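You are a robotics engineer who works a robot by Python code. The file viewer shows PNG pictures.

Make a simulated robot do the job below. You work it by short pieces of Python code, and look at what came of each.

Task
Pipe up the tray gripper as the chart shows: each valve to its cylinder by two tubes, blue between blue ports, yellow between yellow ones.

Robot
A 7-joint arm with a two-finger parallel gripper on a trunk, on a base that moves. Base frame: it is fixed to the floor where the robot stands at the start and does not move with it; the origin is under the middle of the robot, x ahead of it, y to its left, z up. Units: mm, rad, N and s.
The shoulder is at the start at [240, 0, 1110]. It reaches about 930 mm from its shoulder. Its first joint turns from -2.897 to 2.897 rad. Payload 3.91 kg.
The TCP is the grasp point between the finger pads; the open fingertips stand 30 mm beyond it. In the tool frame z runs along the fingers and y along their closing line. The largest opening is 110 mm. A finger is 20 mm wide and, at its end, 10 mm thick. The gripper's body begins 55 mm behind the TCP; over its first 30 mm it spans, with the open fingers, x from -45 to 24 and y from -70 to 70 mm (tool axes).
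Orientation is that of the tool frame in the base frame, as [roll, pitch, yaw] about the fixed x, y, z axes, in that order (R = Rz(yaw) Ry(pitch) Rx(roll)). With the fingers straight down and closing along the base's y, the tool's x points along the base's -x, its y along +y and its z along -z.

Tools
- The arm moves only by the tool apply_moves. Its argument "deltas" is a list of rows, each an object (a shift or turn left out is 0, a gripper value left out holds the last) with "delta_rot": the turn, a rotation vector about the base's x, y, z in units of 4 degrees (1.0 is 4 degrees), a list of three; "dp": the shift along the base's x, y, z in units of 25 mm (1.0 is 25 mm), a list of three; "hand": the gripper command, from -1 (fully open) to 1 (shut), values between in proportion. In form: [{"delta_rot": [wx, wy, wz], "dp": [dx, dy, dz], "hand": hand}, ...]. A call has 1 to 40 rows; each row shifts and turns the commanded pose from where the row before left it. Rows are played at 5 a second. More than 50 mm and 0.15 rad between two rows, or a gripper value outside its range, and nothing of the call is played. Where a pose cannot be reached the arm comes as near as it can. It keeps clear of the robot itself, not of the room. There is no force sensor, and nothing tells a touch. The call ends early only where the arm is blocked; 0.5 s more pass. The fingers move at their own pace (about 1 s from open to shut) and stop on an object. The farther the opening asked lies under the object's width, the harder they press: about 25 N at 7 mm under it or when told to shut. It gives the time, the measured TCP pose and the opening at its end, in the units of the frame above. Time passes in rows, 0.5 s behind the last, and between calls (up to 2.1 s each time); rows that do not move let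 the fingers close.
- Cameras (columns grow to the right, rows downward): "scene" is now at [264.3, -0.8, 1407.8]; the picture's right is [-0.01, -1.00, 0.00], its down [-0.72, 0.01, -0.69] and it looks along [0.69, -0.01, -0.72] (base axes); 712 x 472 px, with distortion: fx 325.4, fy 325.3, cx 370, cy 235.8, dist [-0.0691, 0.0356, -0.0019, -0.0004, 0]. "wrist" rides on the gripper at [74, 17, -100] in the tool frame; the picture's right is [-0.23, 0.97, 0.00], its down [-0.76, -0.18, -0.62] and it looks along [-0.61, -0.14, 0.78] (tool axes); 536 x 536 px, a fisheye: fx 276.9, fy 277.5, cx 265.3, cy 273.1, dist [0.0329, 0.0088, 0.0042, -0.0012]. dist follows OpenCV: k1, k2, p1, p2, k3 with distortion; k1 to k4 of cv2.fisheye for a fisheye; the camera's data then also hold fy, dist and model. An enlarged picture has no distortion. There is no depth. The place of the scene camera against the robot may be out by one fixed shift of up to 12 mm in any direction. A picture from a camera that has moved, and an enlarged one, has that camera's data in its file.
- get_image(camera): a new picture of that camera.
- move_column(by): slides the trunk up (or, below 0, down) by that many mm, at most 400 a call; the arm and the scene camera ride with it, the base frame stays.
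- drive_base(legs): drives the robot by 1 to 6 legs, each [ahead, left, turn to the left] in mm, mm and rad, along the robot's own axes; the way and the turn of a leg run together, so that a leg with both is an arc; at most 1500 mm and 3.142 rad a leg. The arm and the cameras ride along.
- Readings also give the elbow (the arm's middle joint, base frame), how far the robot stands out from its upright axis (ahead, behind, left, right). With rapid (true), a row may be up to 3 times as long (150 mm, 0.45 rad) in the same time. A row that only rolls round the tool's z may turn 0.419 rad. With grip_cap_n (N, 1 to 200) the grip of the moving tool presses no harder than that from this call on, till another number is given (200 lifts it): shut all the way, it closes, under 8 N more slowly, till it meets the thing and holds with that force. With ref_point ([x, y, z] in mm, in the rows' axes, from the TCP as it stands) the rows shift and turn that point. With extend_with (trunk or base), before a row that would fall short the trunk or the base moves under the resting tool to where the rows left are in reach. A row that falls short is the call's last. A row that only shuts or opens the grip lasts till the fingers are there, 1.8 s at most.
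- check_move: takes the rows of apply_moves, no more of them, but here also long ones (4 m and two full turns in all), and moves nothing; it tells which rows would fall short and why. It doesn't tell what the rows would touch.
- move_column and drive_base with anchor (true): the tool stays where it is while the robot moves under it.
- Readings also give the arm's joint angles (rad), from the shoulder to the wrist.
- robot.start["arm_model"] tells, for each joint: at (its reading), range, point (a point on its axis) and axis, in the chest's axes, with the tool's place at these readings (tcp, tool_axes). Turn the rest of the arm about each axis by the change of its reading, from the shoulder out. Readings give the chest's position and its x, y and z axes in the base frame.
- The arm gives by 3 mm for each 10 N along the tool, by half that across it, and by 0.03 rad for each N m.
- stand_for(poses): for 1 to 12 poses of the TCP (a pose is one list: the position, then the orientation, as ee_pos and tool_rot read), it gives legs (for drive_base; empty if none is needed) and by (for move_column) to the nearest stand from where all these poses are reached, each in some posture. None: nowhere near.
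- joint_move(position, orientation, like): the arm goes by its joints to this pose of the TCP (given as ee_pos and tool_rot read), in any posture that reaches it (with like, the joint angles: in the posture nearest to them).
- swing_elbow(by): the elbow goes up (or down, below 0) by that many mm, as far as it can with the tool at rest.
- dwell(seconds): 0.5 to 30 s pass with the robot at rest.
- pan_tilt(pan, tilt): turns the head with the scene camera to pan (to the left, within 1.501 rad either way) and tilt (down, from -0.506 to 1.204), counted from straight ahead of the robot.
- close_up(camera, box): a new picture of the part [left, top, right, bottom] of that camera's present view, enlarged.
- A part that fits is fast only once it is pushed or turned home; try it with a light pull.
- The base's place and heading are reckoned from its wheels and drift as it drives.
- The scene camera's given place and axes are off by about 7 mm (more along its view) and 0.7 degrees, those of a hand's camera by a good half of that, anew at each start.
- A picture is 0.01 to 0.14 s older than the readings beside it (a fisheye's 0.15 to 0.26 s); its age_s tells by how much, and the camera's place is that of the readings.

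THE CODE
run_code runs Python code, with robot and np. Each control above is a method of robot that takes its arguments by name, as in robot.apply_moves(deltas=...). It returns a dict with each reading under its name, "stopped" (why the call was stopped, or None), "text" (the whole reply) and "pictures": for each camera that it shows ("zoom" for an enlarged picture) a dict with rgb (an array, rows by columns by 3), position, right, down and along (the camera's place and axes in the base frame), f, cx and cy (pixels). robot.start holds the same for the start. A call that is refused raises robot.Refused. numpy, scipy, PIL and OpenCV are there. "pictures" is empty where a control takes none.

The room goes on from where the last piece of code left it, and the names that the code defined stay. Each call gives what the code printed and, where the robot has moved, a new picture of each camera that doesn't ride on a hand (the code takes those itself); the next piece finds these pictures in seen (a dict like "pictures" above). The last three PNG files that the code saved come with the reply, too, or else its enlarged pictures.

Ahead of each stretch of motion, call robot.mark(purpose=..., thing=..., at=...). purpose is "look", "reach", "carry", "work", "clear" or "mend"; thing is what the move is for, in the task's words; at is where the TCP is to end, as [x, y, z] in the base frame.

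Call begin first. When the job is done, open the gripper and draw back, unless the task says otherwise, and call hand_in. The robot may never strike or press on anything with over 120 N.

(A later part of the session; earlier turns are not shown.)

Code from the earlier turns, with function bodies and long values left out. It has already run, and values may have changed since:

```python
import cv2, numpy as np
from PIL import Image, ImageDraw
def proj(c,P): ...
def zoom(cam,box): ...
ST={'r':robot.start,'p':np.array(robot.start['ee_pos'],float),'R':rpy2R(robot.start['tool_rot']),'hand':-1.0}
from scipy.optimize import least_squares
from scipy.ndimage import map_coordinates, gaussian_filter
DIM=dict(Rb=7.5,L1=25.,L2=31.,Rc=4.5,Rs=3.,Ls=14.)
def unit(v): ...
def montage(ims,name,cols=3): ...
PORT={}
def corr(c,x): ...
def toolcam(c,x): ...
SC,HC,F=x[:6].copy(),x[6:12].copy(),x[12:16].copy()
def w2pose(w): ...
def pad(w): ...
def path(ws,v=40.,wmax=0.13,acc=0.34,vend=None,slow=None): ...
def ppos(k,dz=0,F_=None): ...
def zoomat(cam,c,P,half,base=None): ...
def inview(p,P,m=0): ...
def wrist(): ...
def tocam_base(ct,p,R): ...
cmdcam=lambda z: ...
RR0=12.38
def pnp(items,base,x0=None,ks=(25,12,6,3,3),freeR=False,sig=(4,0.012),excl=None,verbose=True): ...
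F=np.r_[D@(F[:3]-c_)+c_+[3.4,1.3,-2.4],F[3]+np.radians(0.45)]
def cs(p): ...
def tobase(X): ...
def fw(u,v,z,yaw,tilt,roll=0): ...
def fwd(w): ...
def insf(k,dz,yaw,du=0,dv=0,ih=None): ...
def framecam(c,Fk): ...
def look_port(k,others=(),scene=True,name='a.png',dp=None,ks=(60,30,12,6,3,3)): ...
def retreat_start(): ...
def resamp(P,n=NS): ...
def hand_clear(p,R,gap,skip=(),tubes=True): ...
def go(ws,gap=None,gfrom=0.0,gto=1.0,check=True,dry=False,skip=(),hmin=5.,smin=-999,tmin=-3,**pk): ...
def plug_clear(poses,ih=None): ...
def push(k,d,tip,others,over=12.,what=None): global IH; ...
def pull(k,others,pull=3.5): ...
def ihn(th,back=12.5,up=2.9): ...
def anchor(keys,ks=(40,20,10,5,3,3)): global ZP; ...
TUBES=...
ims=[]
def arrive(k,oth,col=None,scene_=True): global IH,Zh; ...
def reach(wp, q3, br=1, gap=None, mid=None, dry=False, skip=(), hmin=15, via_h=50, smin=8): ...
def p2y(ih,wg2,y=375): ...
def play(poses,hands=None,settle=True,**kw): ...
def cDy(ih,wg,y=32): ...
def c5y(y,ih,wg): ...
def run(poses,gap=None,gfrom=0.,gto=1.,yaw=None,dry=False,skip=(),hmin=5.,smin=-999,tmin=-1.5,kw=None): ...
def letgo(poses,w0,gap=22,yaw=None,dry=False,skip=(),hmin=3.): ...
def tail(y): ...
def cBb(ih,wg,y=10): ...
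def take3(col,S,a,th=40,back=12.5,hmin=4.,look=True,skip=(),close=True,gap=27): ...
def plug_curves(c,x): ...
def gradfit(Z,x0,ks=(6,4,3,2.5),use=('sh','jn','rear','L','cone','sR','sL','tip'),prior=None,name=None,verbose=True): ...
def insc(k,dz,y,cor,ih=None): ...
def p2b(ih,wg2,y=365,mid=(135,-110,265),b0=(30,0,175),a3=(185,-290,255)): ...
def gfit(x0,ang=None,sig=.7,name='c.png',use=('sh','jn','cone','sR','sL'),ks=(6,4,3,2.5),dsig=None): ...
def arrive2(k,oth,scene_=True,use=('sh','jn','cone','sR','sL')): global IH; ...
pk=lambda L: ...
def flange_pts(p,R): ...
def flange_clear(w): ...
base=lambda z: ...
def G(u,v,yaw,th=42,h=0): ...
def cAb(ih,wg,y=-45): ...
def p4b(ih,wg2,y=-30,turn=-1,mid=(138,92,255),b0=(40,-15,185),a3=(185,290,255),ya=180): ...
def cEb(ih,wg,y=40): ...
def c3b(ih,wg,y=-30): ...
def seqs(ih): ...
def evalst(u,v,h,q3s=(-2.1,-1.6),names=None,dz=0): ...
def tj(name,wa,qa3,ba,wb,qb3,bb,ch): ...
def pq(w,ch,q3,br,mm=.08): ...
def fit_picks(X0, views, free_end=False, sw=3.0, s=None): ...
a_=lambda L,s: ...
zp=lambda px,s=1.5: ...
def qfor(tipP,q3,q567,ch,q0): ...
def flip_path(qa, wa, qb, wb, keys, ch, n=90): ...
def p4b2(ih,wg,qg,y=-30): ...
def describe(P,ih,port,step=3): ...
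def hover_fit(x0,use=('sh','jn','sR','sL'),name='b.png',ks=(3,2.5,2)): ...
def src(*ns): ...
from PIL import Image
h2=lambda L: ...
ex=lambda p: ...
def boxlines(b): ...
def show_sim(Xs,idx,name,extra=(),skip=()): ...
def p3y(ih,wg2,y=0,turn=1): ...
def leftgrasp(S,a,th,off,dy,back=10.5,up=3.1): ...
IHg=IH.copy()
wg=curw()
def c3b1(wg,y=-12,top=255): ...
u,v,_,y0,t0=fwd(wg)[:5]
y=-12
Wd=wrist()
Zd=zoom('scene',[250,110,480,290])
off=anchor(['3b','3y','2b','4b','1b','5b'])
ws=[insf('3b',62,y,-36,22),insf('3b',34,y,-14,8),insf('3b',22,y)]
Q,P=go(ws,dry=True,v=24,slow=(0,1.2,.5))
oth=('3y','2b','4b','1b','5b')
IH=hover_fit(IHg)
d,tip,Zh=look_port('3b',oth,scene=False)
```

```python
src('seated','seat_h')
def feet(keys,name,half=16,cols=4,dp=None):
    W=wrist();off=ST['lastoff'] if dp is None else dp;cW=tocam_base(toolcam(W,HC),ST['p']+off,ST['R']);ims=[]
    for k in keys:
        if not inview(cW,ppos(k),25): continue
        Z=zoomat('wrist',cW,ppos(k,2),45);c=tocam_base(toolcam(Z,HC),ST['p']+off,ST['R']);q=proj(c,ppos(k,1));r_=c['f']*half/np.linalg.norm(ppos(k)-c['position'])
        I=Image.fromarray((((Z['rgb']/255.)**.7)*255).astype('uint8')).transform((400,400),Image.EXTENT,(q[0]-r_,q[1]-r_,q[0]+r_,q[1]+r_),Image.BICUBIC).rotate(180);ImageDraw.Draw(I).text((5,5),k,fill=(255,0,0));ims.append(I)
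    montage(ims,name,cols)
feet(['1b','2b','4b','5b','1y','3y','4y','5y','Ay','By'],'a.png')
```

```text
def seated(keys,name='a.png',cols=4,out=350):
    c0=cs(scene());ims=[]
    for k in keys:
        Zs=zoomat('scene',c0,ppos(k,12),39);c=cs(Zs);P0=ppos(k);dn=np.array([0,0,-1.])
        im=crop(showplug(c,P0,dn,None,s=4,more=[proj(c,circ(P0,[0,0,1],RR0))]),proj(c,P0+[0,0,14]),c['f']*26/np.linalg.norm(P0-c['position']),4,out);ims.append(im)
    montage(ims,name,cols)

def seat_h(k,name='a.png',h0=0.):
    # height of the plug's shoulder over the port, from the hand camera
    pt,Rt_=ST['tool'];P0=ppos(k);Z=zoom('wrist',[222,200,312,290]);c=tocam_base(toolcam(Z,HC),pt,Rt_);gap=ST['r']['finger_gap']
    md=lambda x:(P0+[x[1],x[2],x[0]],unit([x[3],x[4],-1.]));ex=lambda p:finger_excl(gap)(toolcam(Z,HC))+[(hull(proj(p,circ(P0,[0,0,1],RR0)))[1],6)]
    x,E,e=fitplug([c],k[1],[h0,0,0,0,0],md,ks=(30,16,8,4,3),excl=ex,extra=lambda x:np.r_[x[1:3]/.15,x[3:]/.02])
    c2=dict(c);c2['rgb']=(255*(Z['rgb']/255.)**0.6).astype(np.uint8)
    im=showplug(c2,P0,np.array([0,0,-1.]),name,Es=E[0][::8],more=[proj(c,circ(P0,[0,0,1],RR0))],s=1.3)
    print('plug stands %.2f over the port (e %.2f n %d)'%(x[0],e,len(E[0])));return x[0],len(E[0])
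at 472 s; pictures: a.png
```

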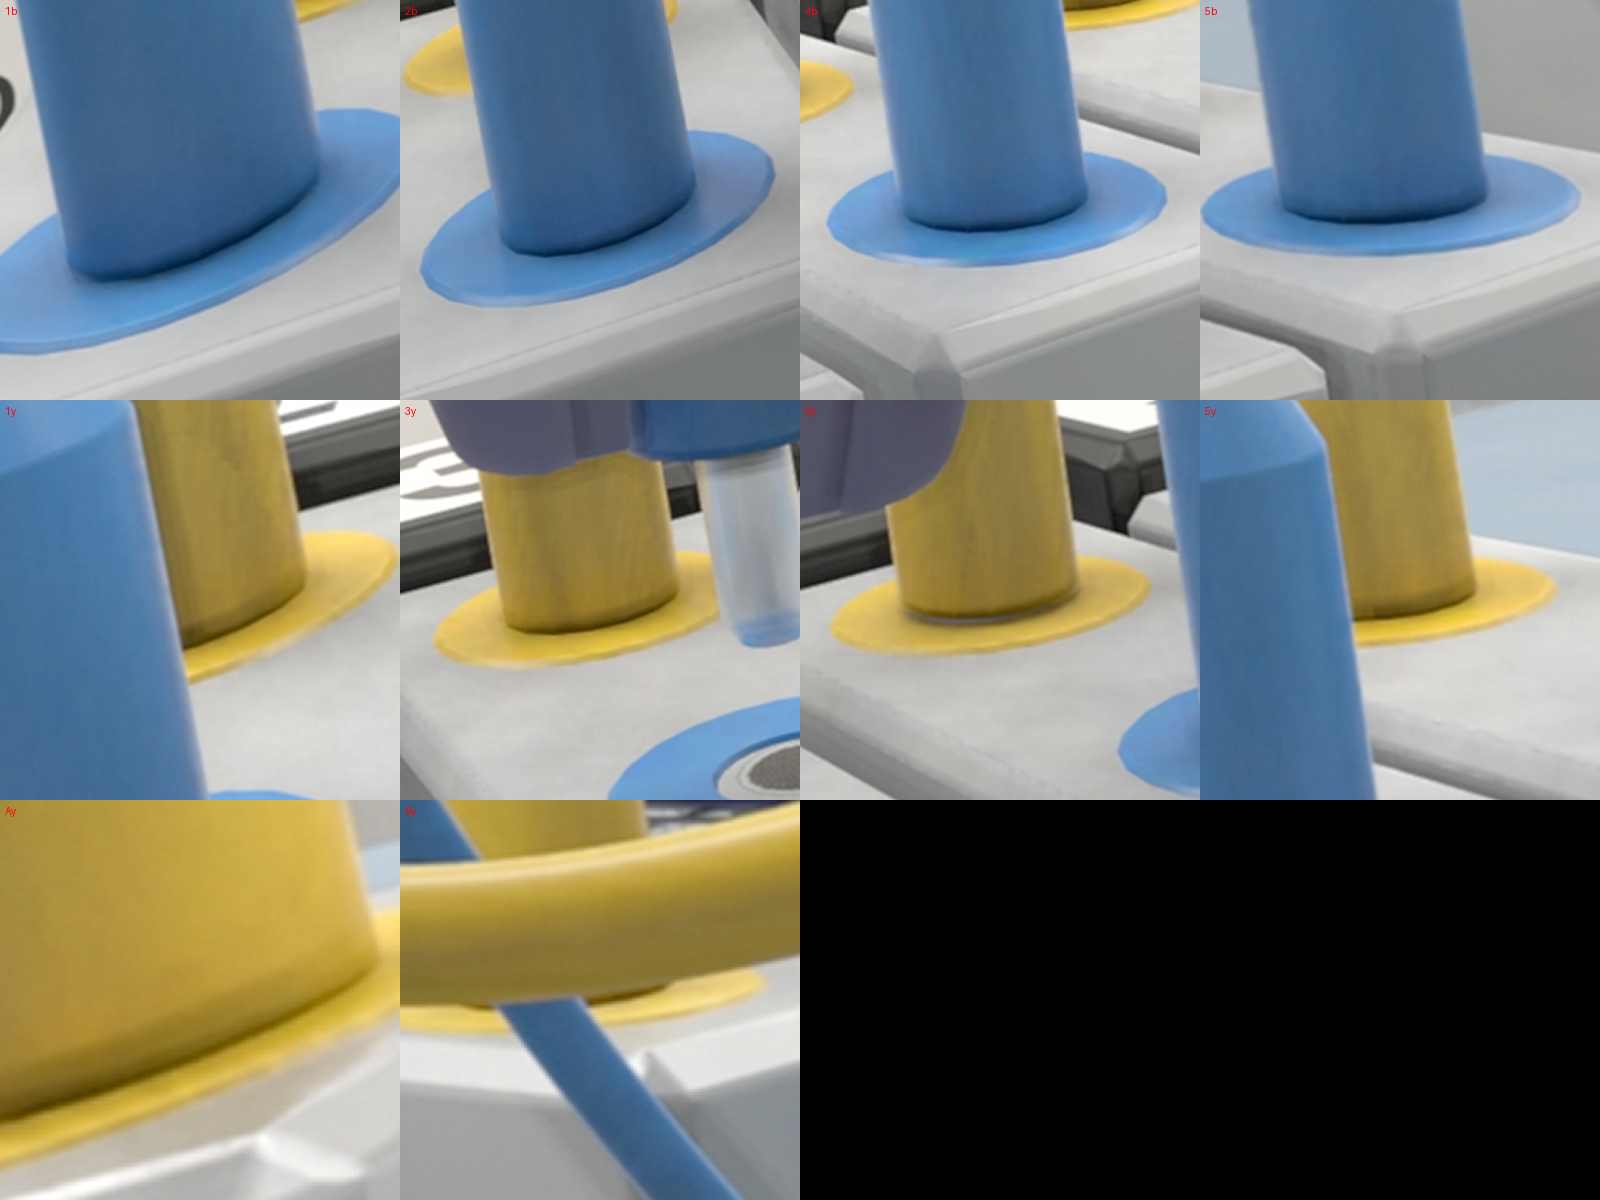

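```python
d2=d.copy();t2=tip.copy();d2[:2]*=.8;t2[:2]*=.8
hh=push('3b',d2,t2,oth,over=11,what='last blue tube into valve 3',skip=('5y',))
print(hh)
feet(['2b','4b','3b','3y','4y','5y','1y','2y'],'b.png')
```

```text
tilt fix 0.0 hand (12.3, 'finger', 'plug 2b', 4) (17, 'finger', '2b', 4)
t 473.4 pos [836.9, -34.3, 970.2] rot [-3.129, 0.89, 3.06] gap 12.8 q [1.175, 1.428, -1.627, 1.958, 0.616, -1.145, 1.176] elbow [431.0, -281.4, 1102.4] chest [121.5, -0.2, 1156.6] stopped None
   err [ 0.333  0.316 11.54 ] [ 0.064 -1.42   0.172]
pnp [ 0.36  -1.341 -0.473 -0.006 -0.006  0.004] [('3b', 25, 0.31), ('3y', 1, 2.09), ('2b', 81, 0.31), ('4b', 77, 0.31), ('1b', 82, 0.25), ('5b', 82, 0.32)]
shoulder - port [-0.049 -0.036 -0.254] tip [  0.04   -0.059 -13.748] | tool - commanded [-0.11   0.596 10.113]
plug stands -0.28 over the port (e 0.20 n 141)
-0.27883497817870573
at 474 s; pictures: scene, a.png, b.png
```

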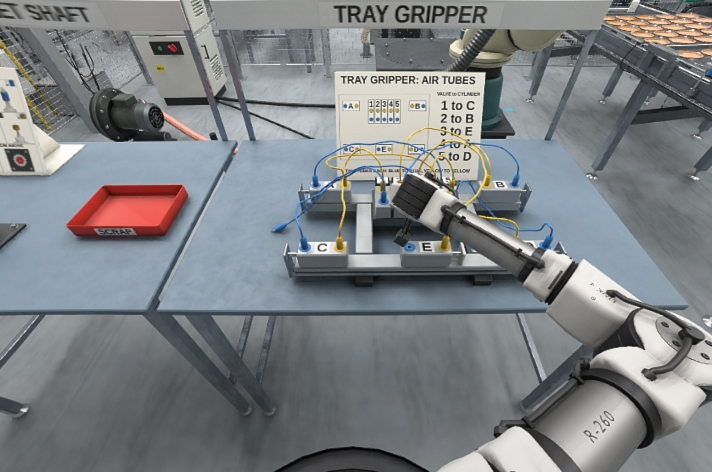

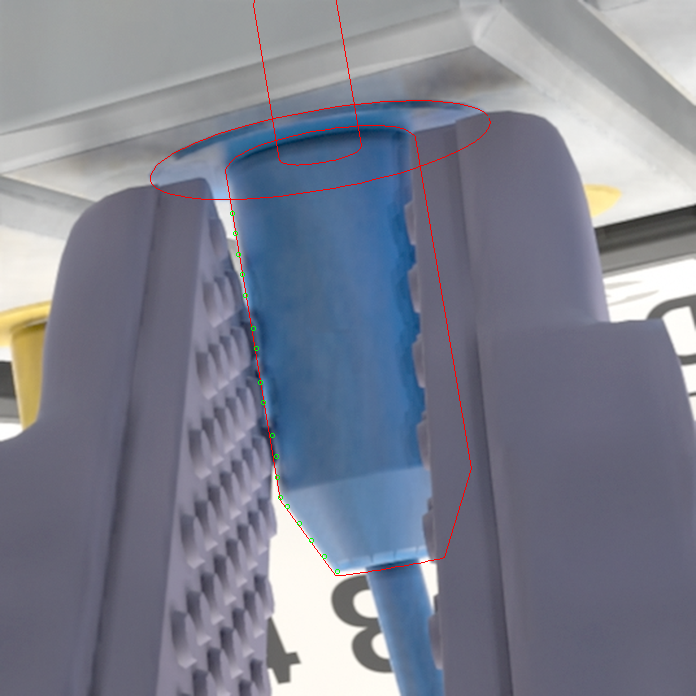

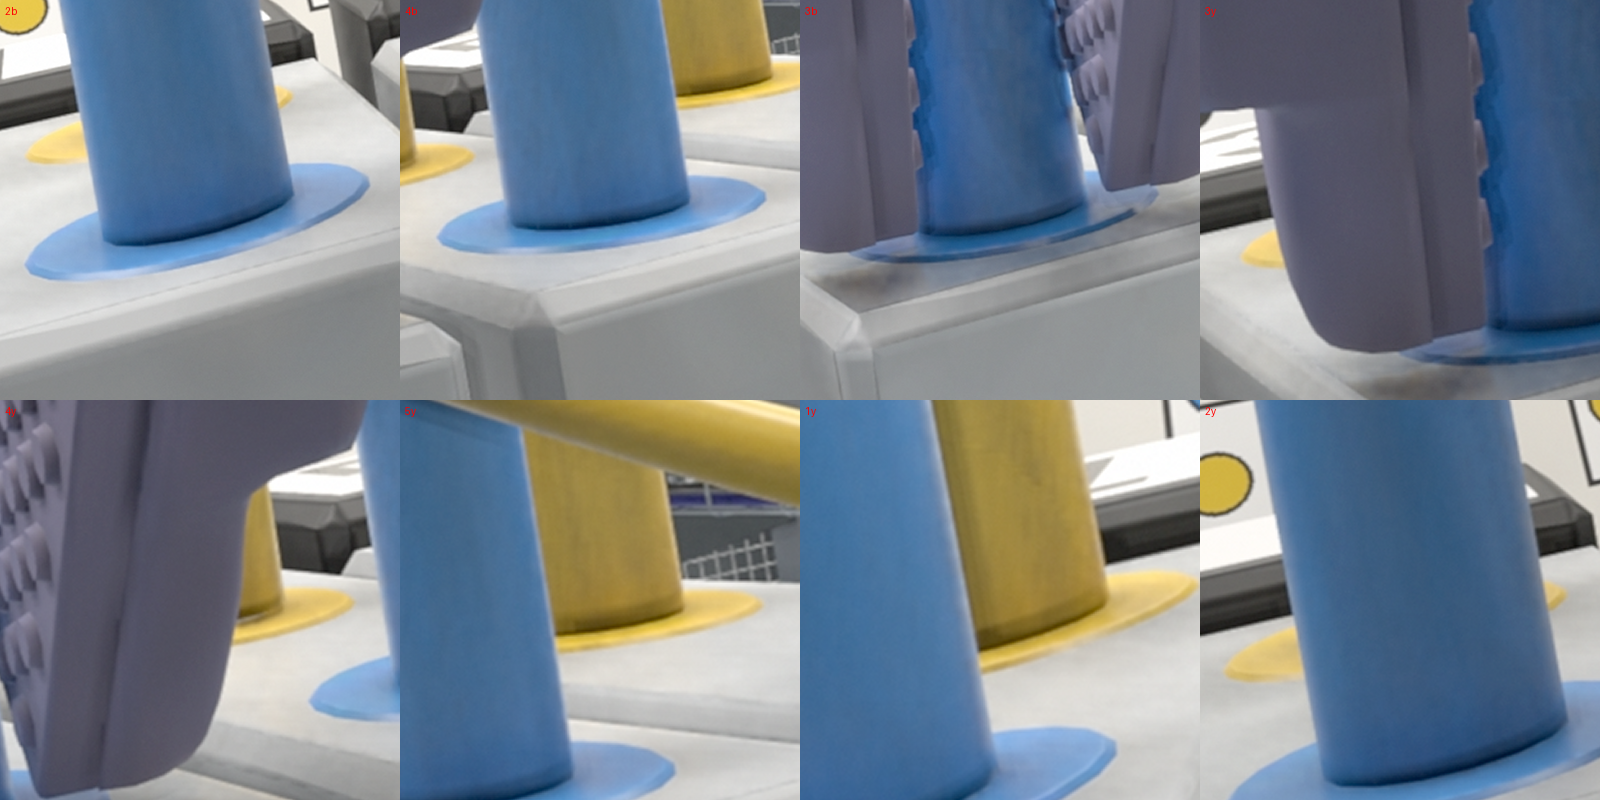

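```python
print(pull('3b',('2b','4b','1b','5b')))
feet(['2b','4b','3b','4y'],'a.png')
Zd=zoom('scene',[250,130,400,280]);Image.fromarray(Zd['rgb']).resize((1068,712),Image.LANCZOS).save('c.png');print(Zd['rgb'].shape)
```

```text
t 474.2 pos [836.4, -34.8, 970.4] rot [-3.128, 0.863, 3.058] gap 12.8 q [1.169, 1.436, -1.613, 1.951, 0.654, -1.159, 1.159] elbow [434.1, -278.6, 1106.7] chest [124.8, 1.4, 1155.3] stopped None
   err [-0.167 -0.184 -2.76 ] [0.155 0.125 0.011]
pnp [ 0.8    0.82   0.072  0.008 -0.009  0.003] [('3b', 25, 0.36), ('2b', 83, 0.32), ('4b', 78, 0.32), ('1b', 81, 0.23), ('5b', 81, 0.31)]
shoulder - port [ 0.059 -0.036 -0.251] tip [ -0.047  -0.026 -13.745] | tool - commanded [ 0.419  0.527 -4.004]
plug stands -0.29 over the port (e 0.22 n 137)
HOLDS | pull taken up 3.7 mm
True
(475, 712, 3)
at 474 s; pictures: scene, b.png, a.png, c.png
```

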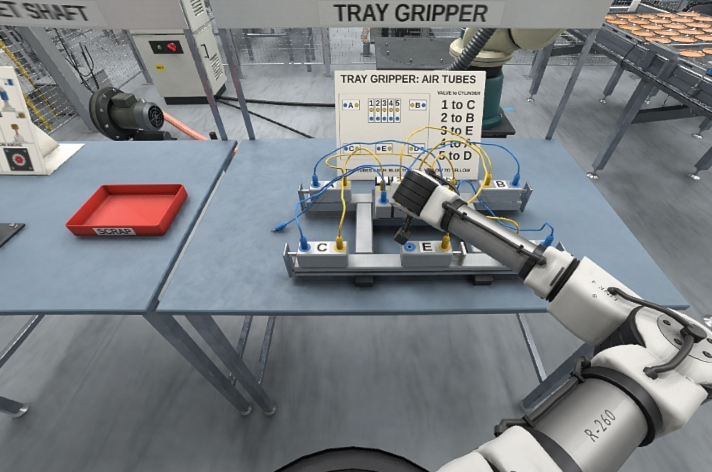

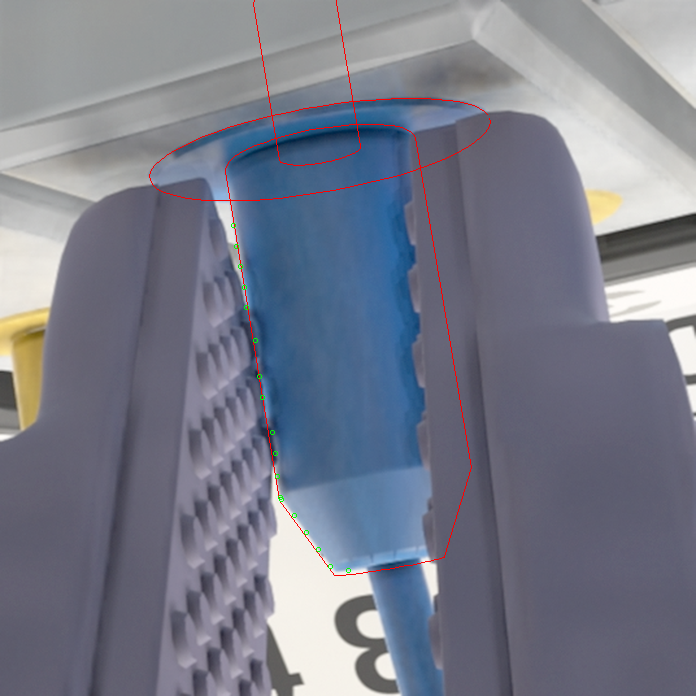

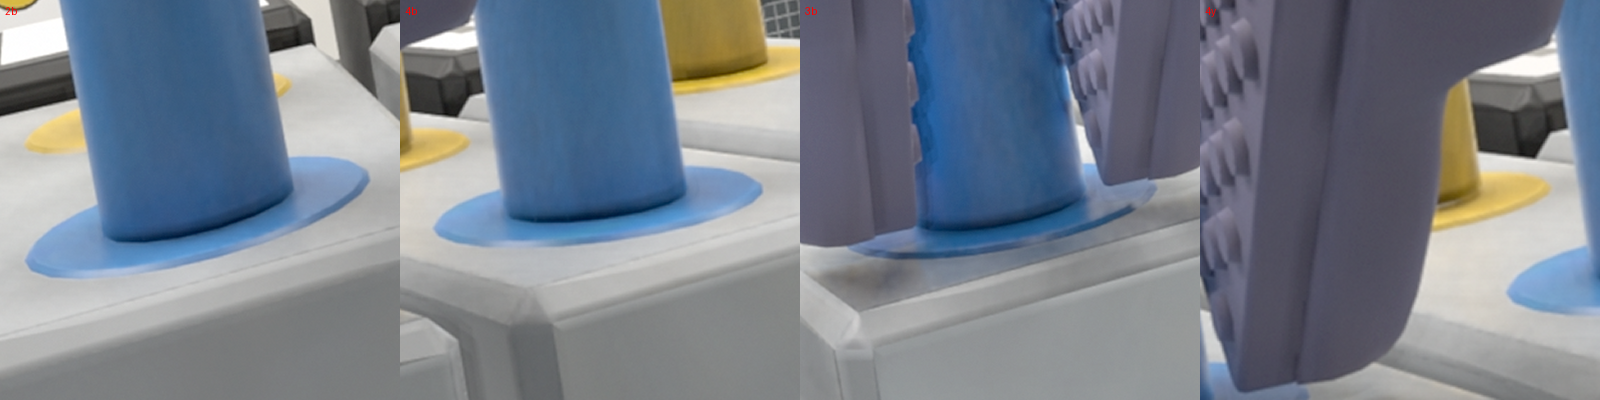

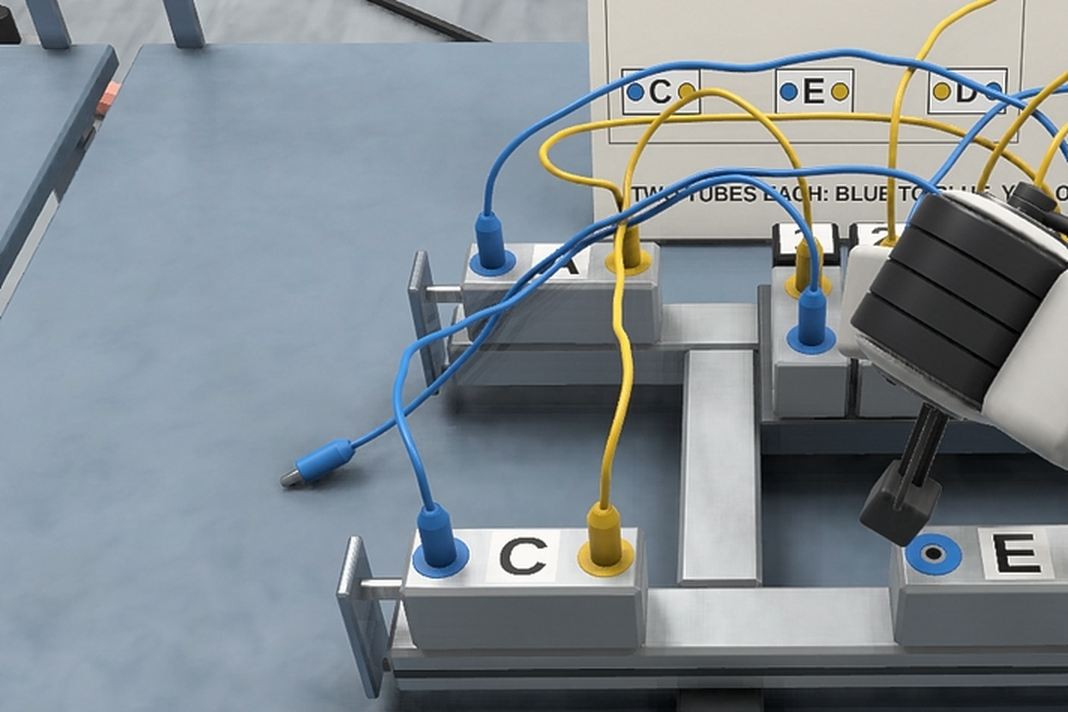

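```python
import linecache
ks=[k for k in linecache.cache if str(k).startswith('code')];print(len(ks))
hits=[]
for k in sorted(ks,key=lambda s:int(s[4:])):
    t=''.join(linecache.cache[k][2]) if len(linecache.cache[k])>2 else ''
    if ("push('4y'" in t or "pull('4y'" in t or "seat_h('4y'" in t or "insert('4y'" in t): hits.append(k);print('=====',k);print(t[:1500])
print(hits)
```

```text
339
===== code99
d,tip=refine_scene('4y')
ok=insert('4y',d,tip,('3y','5y','4b','5b','3b'),over=12,what='yellow tube plug into valve 4 yellow port')
===== code338
import linecache
ks=[k for k in linecache.cache if str(k).startswith('code')];print(len(ks))
hits=[]
for k in sorted(ks,key=lambda s:int(s[4:])):
    t=''.join(linecache.cache[k][2]) if len(linecache.cache[k])>2 else ''
    if ("push('4y'" in t or "pull('4y'" in t or "seat_h('4y'" in t or "insert('4y'" in t): hits.append(k);print('=====',k);print(t[:1500])
print(hits)
['code99', 'code338']
at 474 s; pictures: none, as the robot has not moved
```

```python
vZd=framecam(cs(Zd),F)
A_=np.r_[PORT['3b'],30.]
X0=resamp(np.array([A_,[-41,8,58],[-40,50,85],[-45,120,90],[-48,190,75],[-45,240,30],[-42,280,-35],[-45,315,-72]]),22);print(np.linalg.norm(np.diff(X0,axis=0),axis=1).sum())
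TUBES['3b']=X0
def hboxes(gap):
    g=gap/2;B=[]
    for s in(1,-1): B+=[((-10,10),sorted((s*g,s*(g+10))),(8,30)),((-11,11),sorted((s*g,s*(g+15))),(-42,8)),((-15,15),sorted((s*g,s*(g+16))),(-55,-42))]
    B+=[((-25,25),(-55,55),(-100,-55)),((-46,-25),(-25,25),(-100,-66)),((64,98),(2,36),(-127,-93)),((25,70),(0,20),(-132,-110)),((-42,42),(-42,42),(-200,-100))]
    return np.array(B,float)
def pushes(p,R,gap,skip=()):
    # for each tube: how far the hand, coming in along its own axis, would shove it (the lesser of sideways and ahead)
    B=hboxes(gap);out={}
    for k,X in TUBES.items():
        if k in skip: continue
        Y=(tobase(resamp(np.array(X),120))-p)@R;m=0
        for b in B:
            dx=np.minimum(Y[:,0]-b[0,0],b[0,1]-Y[:,0])+2;dy=np.minimum(Y[:,1]-b[1,0],b[1,1]-Y[:,1])+2;dz=b[2,1]+2-Y[:,2]
            m=max(m,np.minimum(np.minimum(dx,dy),dz).max())
        if m>0: out[k]=round(m)
    return out
res=[]
for th_ in (15,25,33,42,50,58):
    ih=ihn(th_,13,0)
    for yw in range(-180,180,9):
        p,R=w2pose(pad(insf('4y',0,yw,ih=ih)));h=hand_clear(p,R,19,skip=('4y',),tubes=False)[0]
        if h[0]>2: pu=pushes(p,R,19);res.append((sum(v*v for v in pu.values()),th_,yw,h,pu))
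for r_ in sorted(res,key=lambda r:r[0])[:22]: print(r_)
```

```text
418.2256464876802
(0, 42, 99, (2.3, 'tip', 'coils'), {})
(13, 33, 99, (3.6, 'tip', 'coils'), {'2b': 3, '3y': 2})
(16, 42, 90, (2.3, 'tip', 'coils'), {'3y': 4})
(53, 25, 99, (4.8, 'tip', 'coils'), {'5y': 1, '2b': 4, '3y': 6})
(74, 33, 108, (3.6, 'tip', 'coils'), {'5y': 5, '2b': 7})
(81, 33, 90, (3.6, 'tip', 'coils'), {'3y': 9})
(88, 42, 108, (2.3, 'tip', 'coils'), {'2y': 6, '5y': 6, '2b': 4})
(90, 25, 108, (4.8, 'tip', 'coils'), {'5y': 5, '2b': 8, '3y': 1})
(146, 15, 117, (6.4, 'tip', 'coils'), {'5y': 7, '2b': 9, '3y': 4})
(149, 15, 108, (6.4, 'tip', 'coils'), {'5y': 6, '2b': 7, '3y': 8})
(174, 25, 90, (4.8, 'tip', 'coils'), {'5y': 2, '2b': 1, '3y': 13})
(184, 15, 135, (5.6, 'finger', 'plug 5y'), {'4y': 2, '5y': 6, '2b': 12})
(189, 15, 153, (5.8, 'finger', 'plug 5y'), {'4y': 4, '5y': 2, '2b': 13})
(196, 42, 81, (2.6, 'tip', 'coils'), {'3y': 14})
(202, 15, 126, (6.4, 'tip', 'coils'), {'4y': 0, '5y': 9, '2b': 11})
(203, 15, 144, (4.4, 'finger', 'plug 5y'), {'4y': 3, '5y': 5, '2b': 13})
(218, 15, 99, (6.4, 'tip', 'coils'), {'5y': 7, '2b': 5, '3y': 12})
(232, 15, 162, (6.7, 'tip', 'coils'), {'4y': 6, '5y': 0, '2b': 14})
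(241, 25, 135, (3.2, 'finger', 'plug 5y'), {'5y': 4, '2b': 15})
(245, 25, 126, (4.8, 'finger', 'plug 5y'), {'5y': 7, '2b': 14})
(250, 25, 117, (4.8, 'tip', 'coils'), {'5y': 9, '2b': 13})
(250, 42, 9, (4.1, 'finger', 'plug 4b'), {'5y': 13, '3y': 9})
at 474 s; pictures: none, as the robot has not moved
```

```python
w_,zt=retreat_start();print(fwd(w_))
wr=[w_,w_+np.r_[-24*zt+[0,0,10],0,0,0],fw(-108,16,88,-12,48)];Pr=path(wr,v=30,slow=(1,0,.45))
robot.mark(purpose='clear',thing='blue tube in valve 3',at=[float(v) for v in Pr[-1][0]])
r=letgo(Pr,w_,20,yaw=-12,skip=('3b','5y'),hmin=1.0)
Wa=wrist();Za=zoom('scene',[260,120,500,280]);off=anchor(['3b','3y','2b','4b','1b','5b'])
Image.fromarray(Wa['rgb']).resize((1072,1072),Image.LANCZOS).save('a.png');Image.fromarray(Za['rgb']).resize((1068,712),Image.LANCZOS).save('b.png')
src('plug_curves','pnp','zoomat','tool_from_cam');print(DIM)
```

```text
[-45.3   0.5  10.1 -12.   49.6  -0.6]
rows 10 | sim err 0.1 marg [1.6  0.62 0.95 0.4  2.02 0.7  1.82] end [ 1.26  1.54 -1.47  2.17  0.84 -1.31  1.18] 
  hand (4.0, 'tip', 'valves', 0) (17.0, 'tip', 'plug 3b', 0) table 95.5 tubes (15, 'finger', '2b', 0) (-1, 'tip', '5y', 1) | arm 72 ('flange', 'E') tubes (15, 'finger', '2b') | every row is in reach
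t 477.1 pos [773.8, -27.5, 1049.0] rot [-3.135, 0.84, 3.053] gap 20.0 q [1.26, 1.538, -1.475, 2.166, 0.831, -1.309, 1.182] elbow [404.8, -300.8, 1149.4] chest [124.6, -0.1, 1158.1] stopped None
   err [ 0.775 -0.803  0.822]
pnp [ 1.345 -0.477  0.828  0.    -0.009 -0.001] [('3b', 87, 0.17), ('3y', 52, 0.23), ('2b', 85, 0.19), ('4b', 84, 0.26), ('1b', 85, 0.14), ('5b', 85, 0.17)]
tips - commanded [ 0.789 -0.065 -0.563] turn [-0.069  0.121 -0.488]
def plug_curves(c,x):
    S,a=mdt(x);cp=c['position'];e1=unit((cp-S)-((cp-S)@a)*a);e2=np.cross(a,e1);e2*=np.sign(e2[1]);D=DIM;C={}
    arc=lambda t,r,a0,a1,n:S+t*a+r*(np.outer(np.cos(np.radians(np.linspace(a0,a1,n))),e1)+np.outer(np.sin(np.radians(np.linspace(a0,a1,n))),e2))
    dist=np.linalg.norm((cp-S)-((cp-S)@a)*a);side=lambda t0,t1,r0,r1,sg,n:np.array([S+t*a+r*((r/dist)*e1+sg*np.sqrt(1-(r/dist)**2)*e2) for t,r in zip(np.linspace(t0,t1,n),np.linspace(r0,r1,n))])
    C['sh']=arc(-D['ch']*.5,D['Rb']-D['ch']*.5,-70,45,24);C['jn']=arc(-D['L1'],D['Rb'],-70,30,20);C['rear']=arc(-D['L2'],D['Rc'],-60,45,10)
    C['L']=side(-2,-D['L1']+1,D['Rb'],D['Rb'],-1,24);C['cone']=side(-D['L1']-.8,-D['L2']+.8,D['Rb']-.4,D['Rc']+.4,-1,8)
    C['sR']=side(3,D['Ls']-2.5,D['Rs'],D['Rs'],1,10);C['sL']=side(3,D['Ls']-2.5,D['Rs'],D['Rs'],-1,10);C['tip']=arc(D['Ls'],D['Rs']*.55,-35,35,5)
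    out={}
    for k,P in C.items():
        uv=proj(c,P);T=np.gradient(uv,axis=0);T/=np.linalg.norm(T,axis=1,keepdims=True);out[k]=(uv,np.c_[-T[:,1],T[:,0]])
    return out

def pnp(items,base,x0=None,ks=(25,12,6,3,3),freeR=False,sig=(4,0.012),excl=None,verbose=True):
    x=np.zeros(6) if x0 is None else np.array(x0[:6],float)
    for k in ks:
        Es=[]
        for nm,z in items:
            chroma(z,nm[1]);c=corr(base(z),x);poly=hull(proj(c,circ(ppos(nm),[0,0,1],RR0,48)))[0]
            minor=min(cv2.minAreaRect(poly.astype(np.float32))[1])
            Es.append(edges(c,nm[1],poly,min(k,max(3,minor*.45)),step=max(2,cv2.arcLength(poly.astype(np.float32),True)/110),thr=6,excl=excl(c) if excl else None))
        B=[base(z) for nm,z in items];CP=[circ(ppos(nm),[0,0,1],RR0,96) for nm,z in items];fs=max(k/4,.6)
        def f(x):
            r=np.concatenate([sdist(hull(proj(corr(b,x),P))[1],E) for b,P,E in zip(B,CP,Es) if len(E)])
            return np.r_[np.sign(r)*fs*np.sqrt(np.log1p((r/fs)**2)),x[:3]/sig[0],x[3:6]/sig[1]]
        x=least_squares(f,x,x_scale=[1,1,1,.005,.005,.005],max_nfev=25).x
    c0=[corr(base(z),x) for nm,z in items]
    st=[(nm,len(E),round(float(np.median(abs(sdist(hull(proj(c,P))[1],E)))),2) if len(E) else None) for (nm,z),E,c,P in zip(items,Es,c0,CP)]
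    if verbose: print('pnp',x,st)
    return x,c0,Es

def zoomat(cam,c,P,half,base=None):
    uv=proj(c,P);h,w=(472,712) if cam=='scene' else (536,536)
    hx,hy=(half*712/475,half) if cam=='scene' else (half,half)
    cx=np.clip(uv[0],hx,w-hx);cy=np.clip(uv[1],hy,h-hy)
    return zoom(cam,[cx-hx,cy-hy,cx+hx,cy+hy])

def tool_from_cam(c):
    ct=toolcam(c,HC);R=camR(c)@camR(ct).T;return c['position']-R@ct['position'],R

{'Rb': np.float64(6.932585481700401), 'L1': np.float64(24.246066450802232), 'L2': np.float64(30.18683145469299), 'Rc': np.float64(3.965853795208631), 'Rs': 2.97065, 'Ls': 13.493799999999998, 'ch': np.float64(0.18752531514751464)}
at 477 s; pictures: scene, a.png, b.png
```

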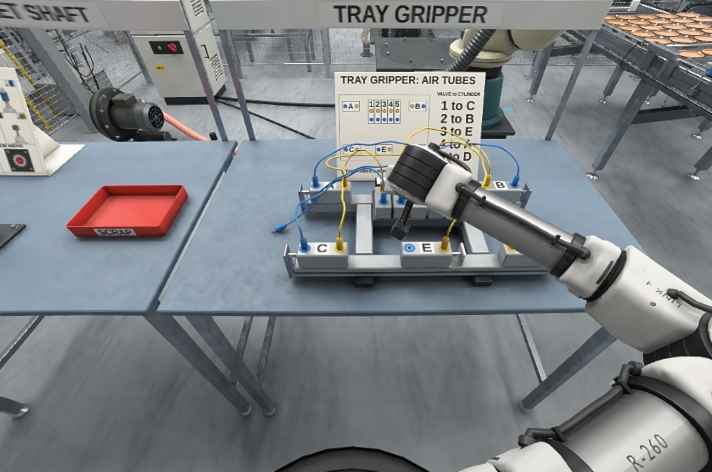

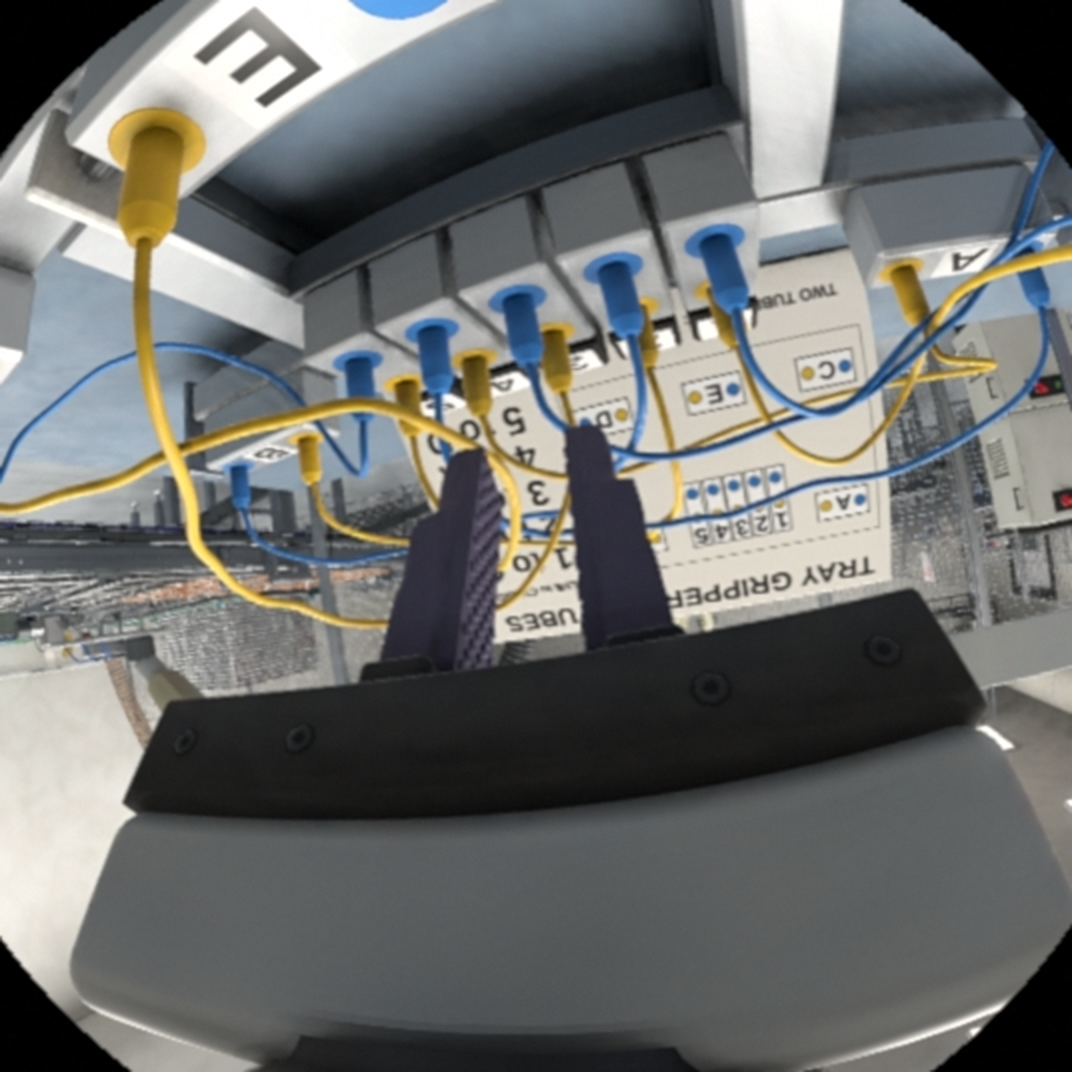

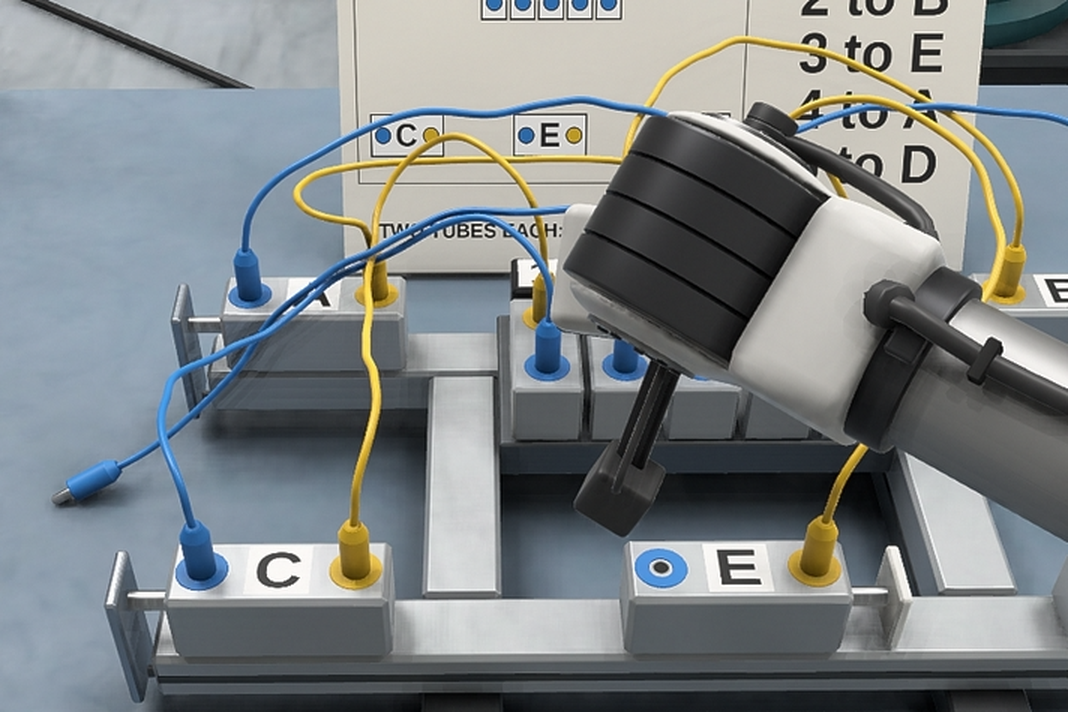

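```python
def stand_fit(k,c,free=(0,1,2),size=420,it=(6,4,3)):
    # camera c (base coordinates). fits: image shift from the ring, then plug height, side shift and side lean
    P0=ppos(k);cp=c['position'];e1=unit((cp-P0)*[1,1,0]);e2=np.cross([0,0,1.],e1);im=gaussian_filter((c['rgb']/255.)**.7*255,(1.,1.,0));D=DIM;up=np.array([0,0,1.])
    def curves(x):
        S=P0+x[0]*up+x[1]*e2;a=unit(up+x[2]*e2);f2=np.cross(a,e1)
        arc=lambda C0,r,a0,a1,n,g2:C0+r*(np.outer(np.cos(np.radians(np.linspace(a0,a1,n))),e1)+np.outer(np.sin(np.radians(np.linspace(a0,a1,n))),g2))
        side=lambda t0,t1,r0,r1,sg,n:np.array([S+t*a+r*sg*f2 for t,r in zip(np.linspace(t0,t1,n),np.linspace(r0,r1,n))])
        C={'ring':arc(P0,RR0,-115,115,40,e2),'foot':arc(S+.1*a,D['Rb']-.1,-60,60,14,f2),'jn':arc(S+D['L1']*a,D['Rb'],-55,55,14,f2)}
        for sg,n in((1,'R'),(-1,'L')): C[n]=side(3,D['L1']-1.5,D['Rb'],D['Rb'],sg,14);C['c'+n]=side(D['L1']+1.5,D['L2']-.8,D['Rb']-.75,D['Rc']+.4,sg,7)
        out={}
        for n,P in C.items():
            uv=proj(c,P)+x[3:5];T=np.gradient(uv,axis=0);T/=np.linalg.norm(T,axis=1,keepdims=True);out[n]=(uv,np.c_[-T[:,1],T[:,0]])
        return out
    x=np.zeros(5)
    for kk in it:
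        cv=curves(x);Es={}
        for nm,(uv,N) in cv.items():
            t=np.arange(-kk-1,kk+1.01,.25);X=uv[:,None]+N[:,None]*t[None,:,None];v=np.stack([map_coordinates(im[...,j],[X[...,1],X[...,0]],order=1,mode='nearest') for j in range(3)],-1)
            g=np.linalg.norm(v[:,4:]-v[:,:-4],axis=2);tg=t[2:-2];i=g.argmax(1);ok=(i>0)&(i<len(tg)-1)&(g.max(1)>2.);Es[nm]=(uv+N*tg[i][:,None],ok)
        def f(x,parts=False):
            cv=curves(x);r={nm:((Es[nm][0]-cv[nm][0])*cv[nm][1]).sum(1)[Es[nm][1]] for nm in cv}
            return r if parts else np.concatenate(list(r.values())+[x[:3]/[5,3,.3]])
        x=least_squares(f,x,loss='cauchy',f_scale=.6,x_scale=[1,1,.03,5,5]).x
    cv=curves(x);q=proj(c,P0+13*up);r_=c['f']*23/np.linalg.norm(P0-cp)*(1+np.sum((q-[c['cx'],c['cy']])**2)/c['f']**2)**.5;s=size/(2*r_)
    I=Image.fromarray((((c['rgb']/255.)**.7)*255).astype('uint8')).transform((size,size),Image.EXTENT,(q[0]-r_+.5,q[1]-r_+.5,q[0]+r_+.5,q[1]+r_+.5),Image.BICUBIC);d_=ImageDraw.Draw(I)
    for nm,(uv,N) in cv.items(): d_.line([tuple((p-q+r_)*s) for p in uv],fill=(255,0,0))
    if c['down'][2]>0: I=I.rotate(180)
    ImageDraw.Draw(I).text((5,5),'%s h %.2f lean %.1f'%(k,x[0],np.degrees(x[2])),fill=(255,0,0));return x,I
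def stand_wrist(keys,name,ref=('3b','3y','2b','4b','1b','5b'),cols=4):
    cW=cmdcam(wrist());it=[(kk,zoomat('wrist',cW,ppos(kk),45)) for kk in ref if inview(cW,ppos(kk),25)];xx,c0,Es=pnp(it,cmdcam,ks=(30,15,8,4,3),verbose=False);ims=[]
    for k in keys:
        if not inview(cW,ppos(k,12),20): continue
        h=max(45,1.25*277*23/np.linalg.norm(ppos(k)-cW['position']));Z=zoomat('wrist',corr(cW,xx),ppos(k,13),h);c=corr(cmdcam(Z),xx);x,I=stand_fit(k,c,size=400);ims.append(I);print(k,'height %.2f side %.2f lean %.1f'%(x[0],x[1],np.degrees(x[2])),x[3:].round(1))
    montage(ims,name,cols)
stand_wrist(['1b','2b','3b','4b','5b','3y','4y','5y','1y','Ey','Ay','By'],'a.png')
```

```text
1b height 0.53 side -0.08 lean 0.4 [-0.4 -0. ]
2b height 0.25 side -0.04 lean -0.4 [-0.4 -0.3]
3b height 0.26 side 0.06 lean -0.5 [-0.1 -0.2]
4b height 0.33 side 0.03 lean 0.3 [-0.3 -0.3]
5b height 0.32 side -0.08 lean -0.5 [ 0.2 -0. ]
3y height 0.33 side -0.11 lean 0.0 [-0.3 -0. ]
4y height 0.17 side -0.05 lean 2.2 [0.3 0. ]
5y height 0.22 side -0.25 lean 0.2 [ 0.2 -0.2]
1y height -0.20 side -0.03 lean -0.0 [-0.1 -0. ]
Ey height 0.44 side -0.13 lean -0.9 [-0.3 -0.1]
Ay height 0.15 side 0.02 lean -1.1 [-0.1 -0.3]
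By height 0.28 side 0.00 lean -1.9 [ 0.1 -0.2]
at 477 s; pictures: a.png
```

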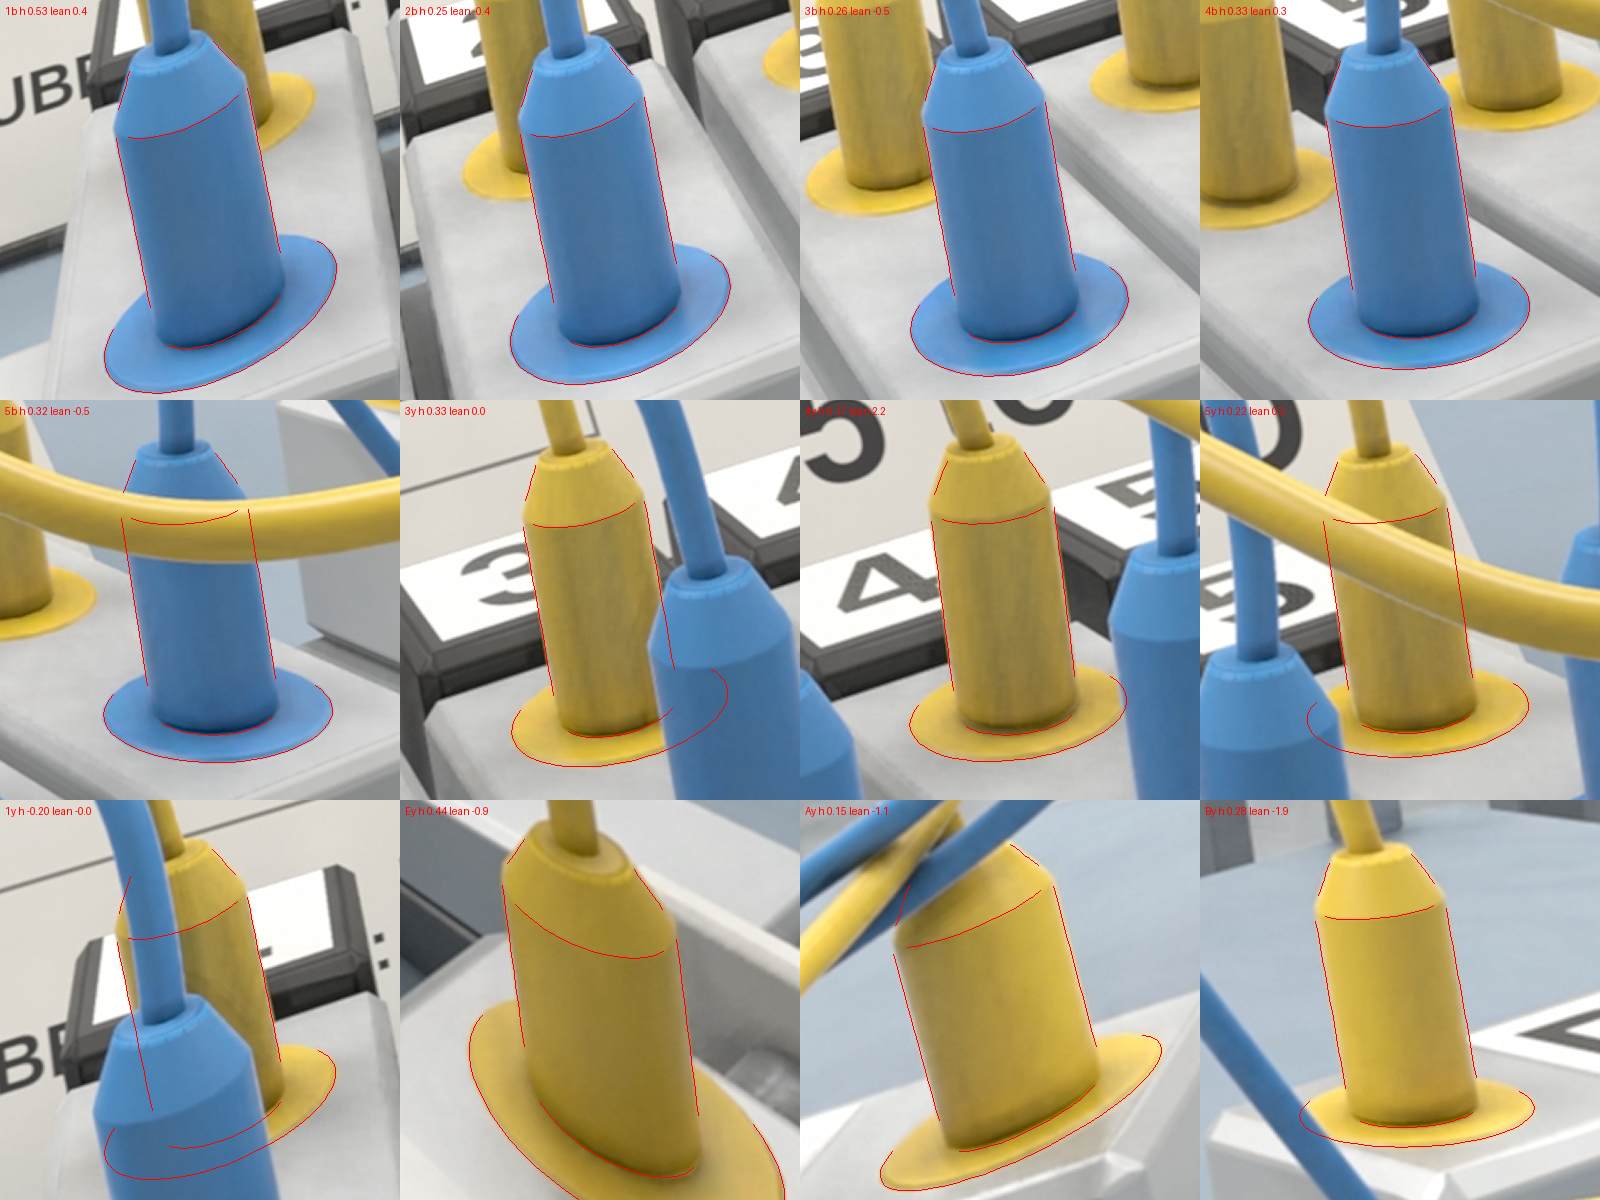

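```python
cW=cmdcam(wrist());it=[(kk,zoomat('wrist',cW,ppos(kk),45)) for kk in ('3b','3y','2b','4b','1b','5b')];xx,c0,Es=pnp(it,cmdcam,ks=(30,15,8,4,3),verbose=False)
import matplotlib
ims=[]
def unroll(k,c,x):
    # picture resampled on the plug's front generator plane: columns sideways (mm), rows height (mm) on a nominal upright cylinder
    P0=ppos(k);e1=unit((c['position']-P0)*[1,1,0]);e2=np.cross([0,0,1.],e1);s=np.linspace(-10,10,400);h=np.linspace(36,-4,800);Sg,Hg=np.meshgrid(s,h)
    P=P0+Sg[...,None]*e2+np.sqrt(np.maximum(DIM['Rb']**2-Sg**2,0))[...,None]*e1+Hg[...,None]*np.array([0,0,1.]);uv=proj(c,P.reshape(-1,3))+x[3:5]
    im=np.stack([map_coordinates((c['rgb'][...,j]/255.)**.8*255,[uv[:,1],uv[:,0]],order=3) for j in range(3)],-1).reshape(800,400,3);I=Image.fromarray(np.clip(im,0,255).astype('uint8'));d_=ImageDraw.Draw(I)
    for hh_ in(0,DIM['L1']): y_=(36-hh_)*20;d_.line([(0,y_),(40,y_)],fill=(255,0,0));d_.line([(360,y_),(400,y_)],fill=(255,0,0));d_.line([(190,y_),(210,y_)],fill=(255,0,0))
    for sg in(-1,1):
        for y0 in(260,640): d_.line([(200+sg*DIM['Rb']*20,y0),(200+sg*DIM['Rb']*20,y0+30)],fill=(255,0,0))
    d_.text((5,5),k,fill=(255,0,0));return I
for k in('3y','4y','5y','4b'):
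    Z=zoomat('wrist',corr(cW,xx),ppos(k,13),45);c=corr(cmdcam(Z),xx);x,_=stand_fit(k,c);ims.append(unroll(k,c,x))
montage(ims,'a.png',4)
```

```text
Traceback (most recent call last):
  File "code343", line 2, in <module>
    import matplotlib
ModuleNotFoundError: No module named 'matplotlib'
at 477 s; pictures: 1698_zoom.png, 1699_zoom.png, 1700_zoom.png
```

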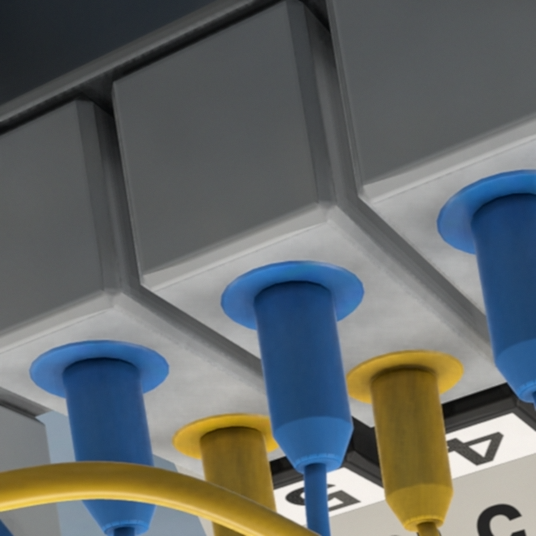

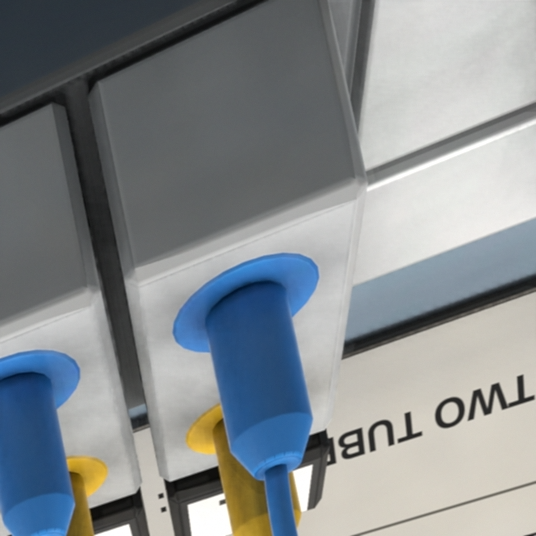

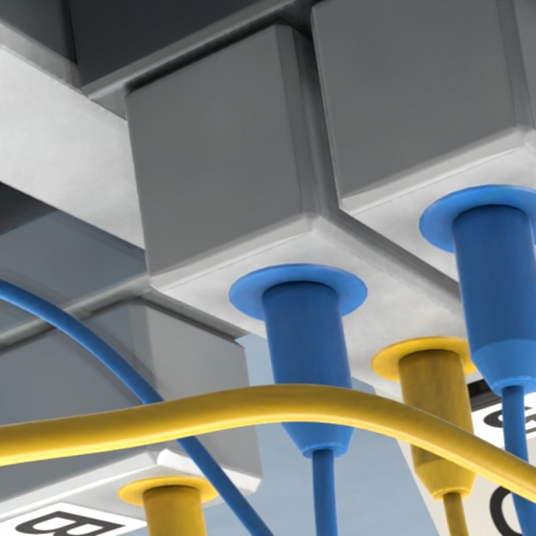

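```python
ims=[]
def unroll(k,c,x):
    P0=ppos(k);e1=unit((c['position']-P0)*[1,1,0]);e2=np.cross([0,0,1.],e1);s=np.linspace(-10,10,400);h=np.linspace(36,-4,800);Sg,Hg=np.meshgrid(s,h)
    P=P0+Sg[...,None]*e2+np.sqrt(np.maximum(DIM['Rb']**2-Sg**2,0))[...,None]*e1+Hg[...,None]*np.array([0,0,1.]);uv=proj(c,P.reshape(-1,3))+x[3:5]
    im=np.stack([map_coordinates((c['rgb'][...,j]/255.)**.8*255,[uv[:,1],uv[:,0]],order=3) for j in range(3)],-1).reshape(800,400,3);I=Image.fromarray(np.clip(im,0,255).astype('uint8'));d_=ImageDraw.Draw(I)
    for hh_ in(0,DIM['L1']): y_=(36-hh_)*20;d_.line([(0,y_),(40,y_)],fill=(255,0,0));d_.line([(360,y_),(400,y_)],fill=(255,0,0));d_.line([(190,y_),(210,y_)],fill=(255,0,0))
    for sg in(-1,1):
        for y0 in(260,640): d_.line([(200+sg*DIM['Rb']*20,y0),(200+sg*DIM['Rb']*20,y0+30)],fill=(255,0,0))
    d_.text((5,5),k,fill=(255,0,0));return I
for k in('3y','4y','5y','4b'):
    Z=zoomat('wrist',corr(cW,xx),ppos(k,13),45);c=corr(cmdcam(Z),xx);x,_=stand_fit(k,c);ims.append(unroll(k,c,x))
montage(ims,'a.png',4)
```

```text
at 477 s; pictures: a.png
```

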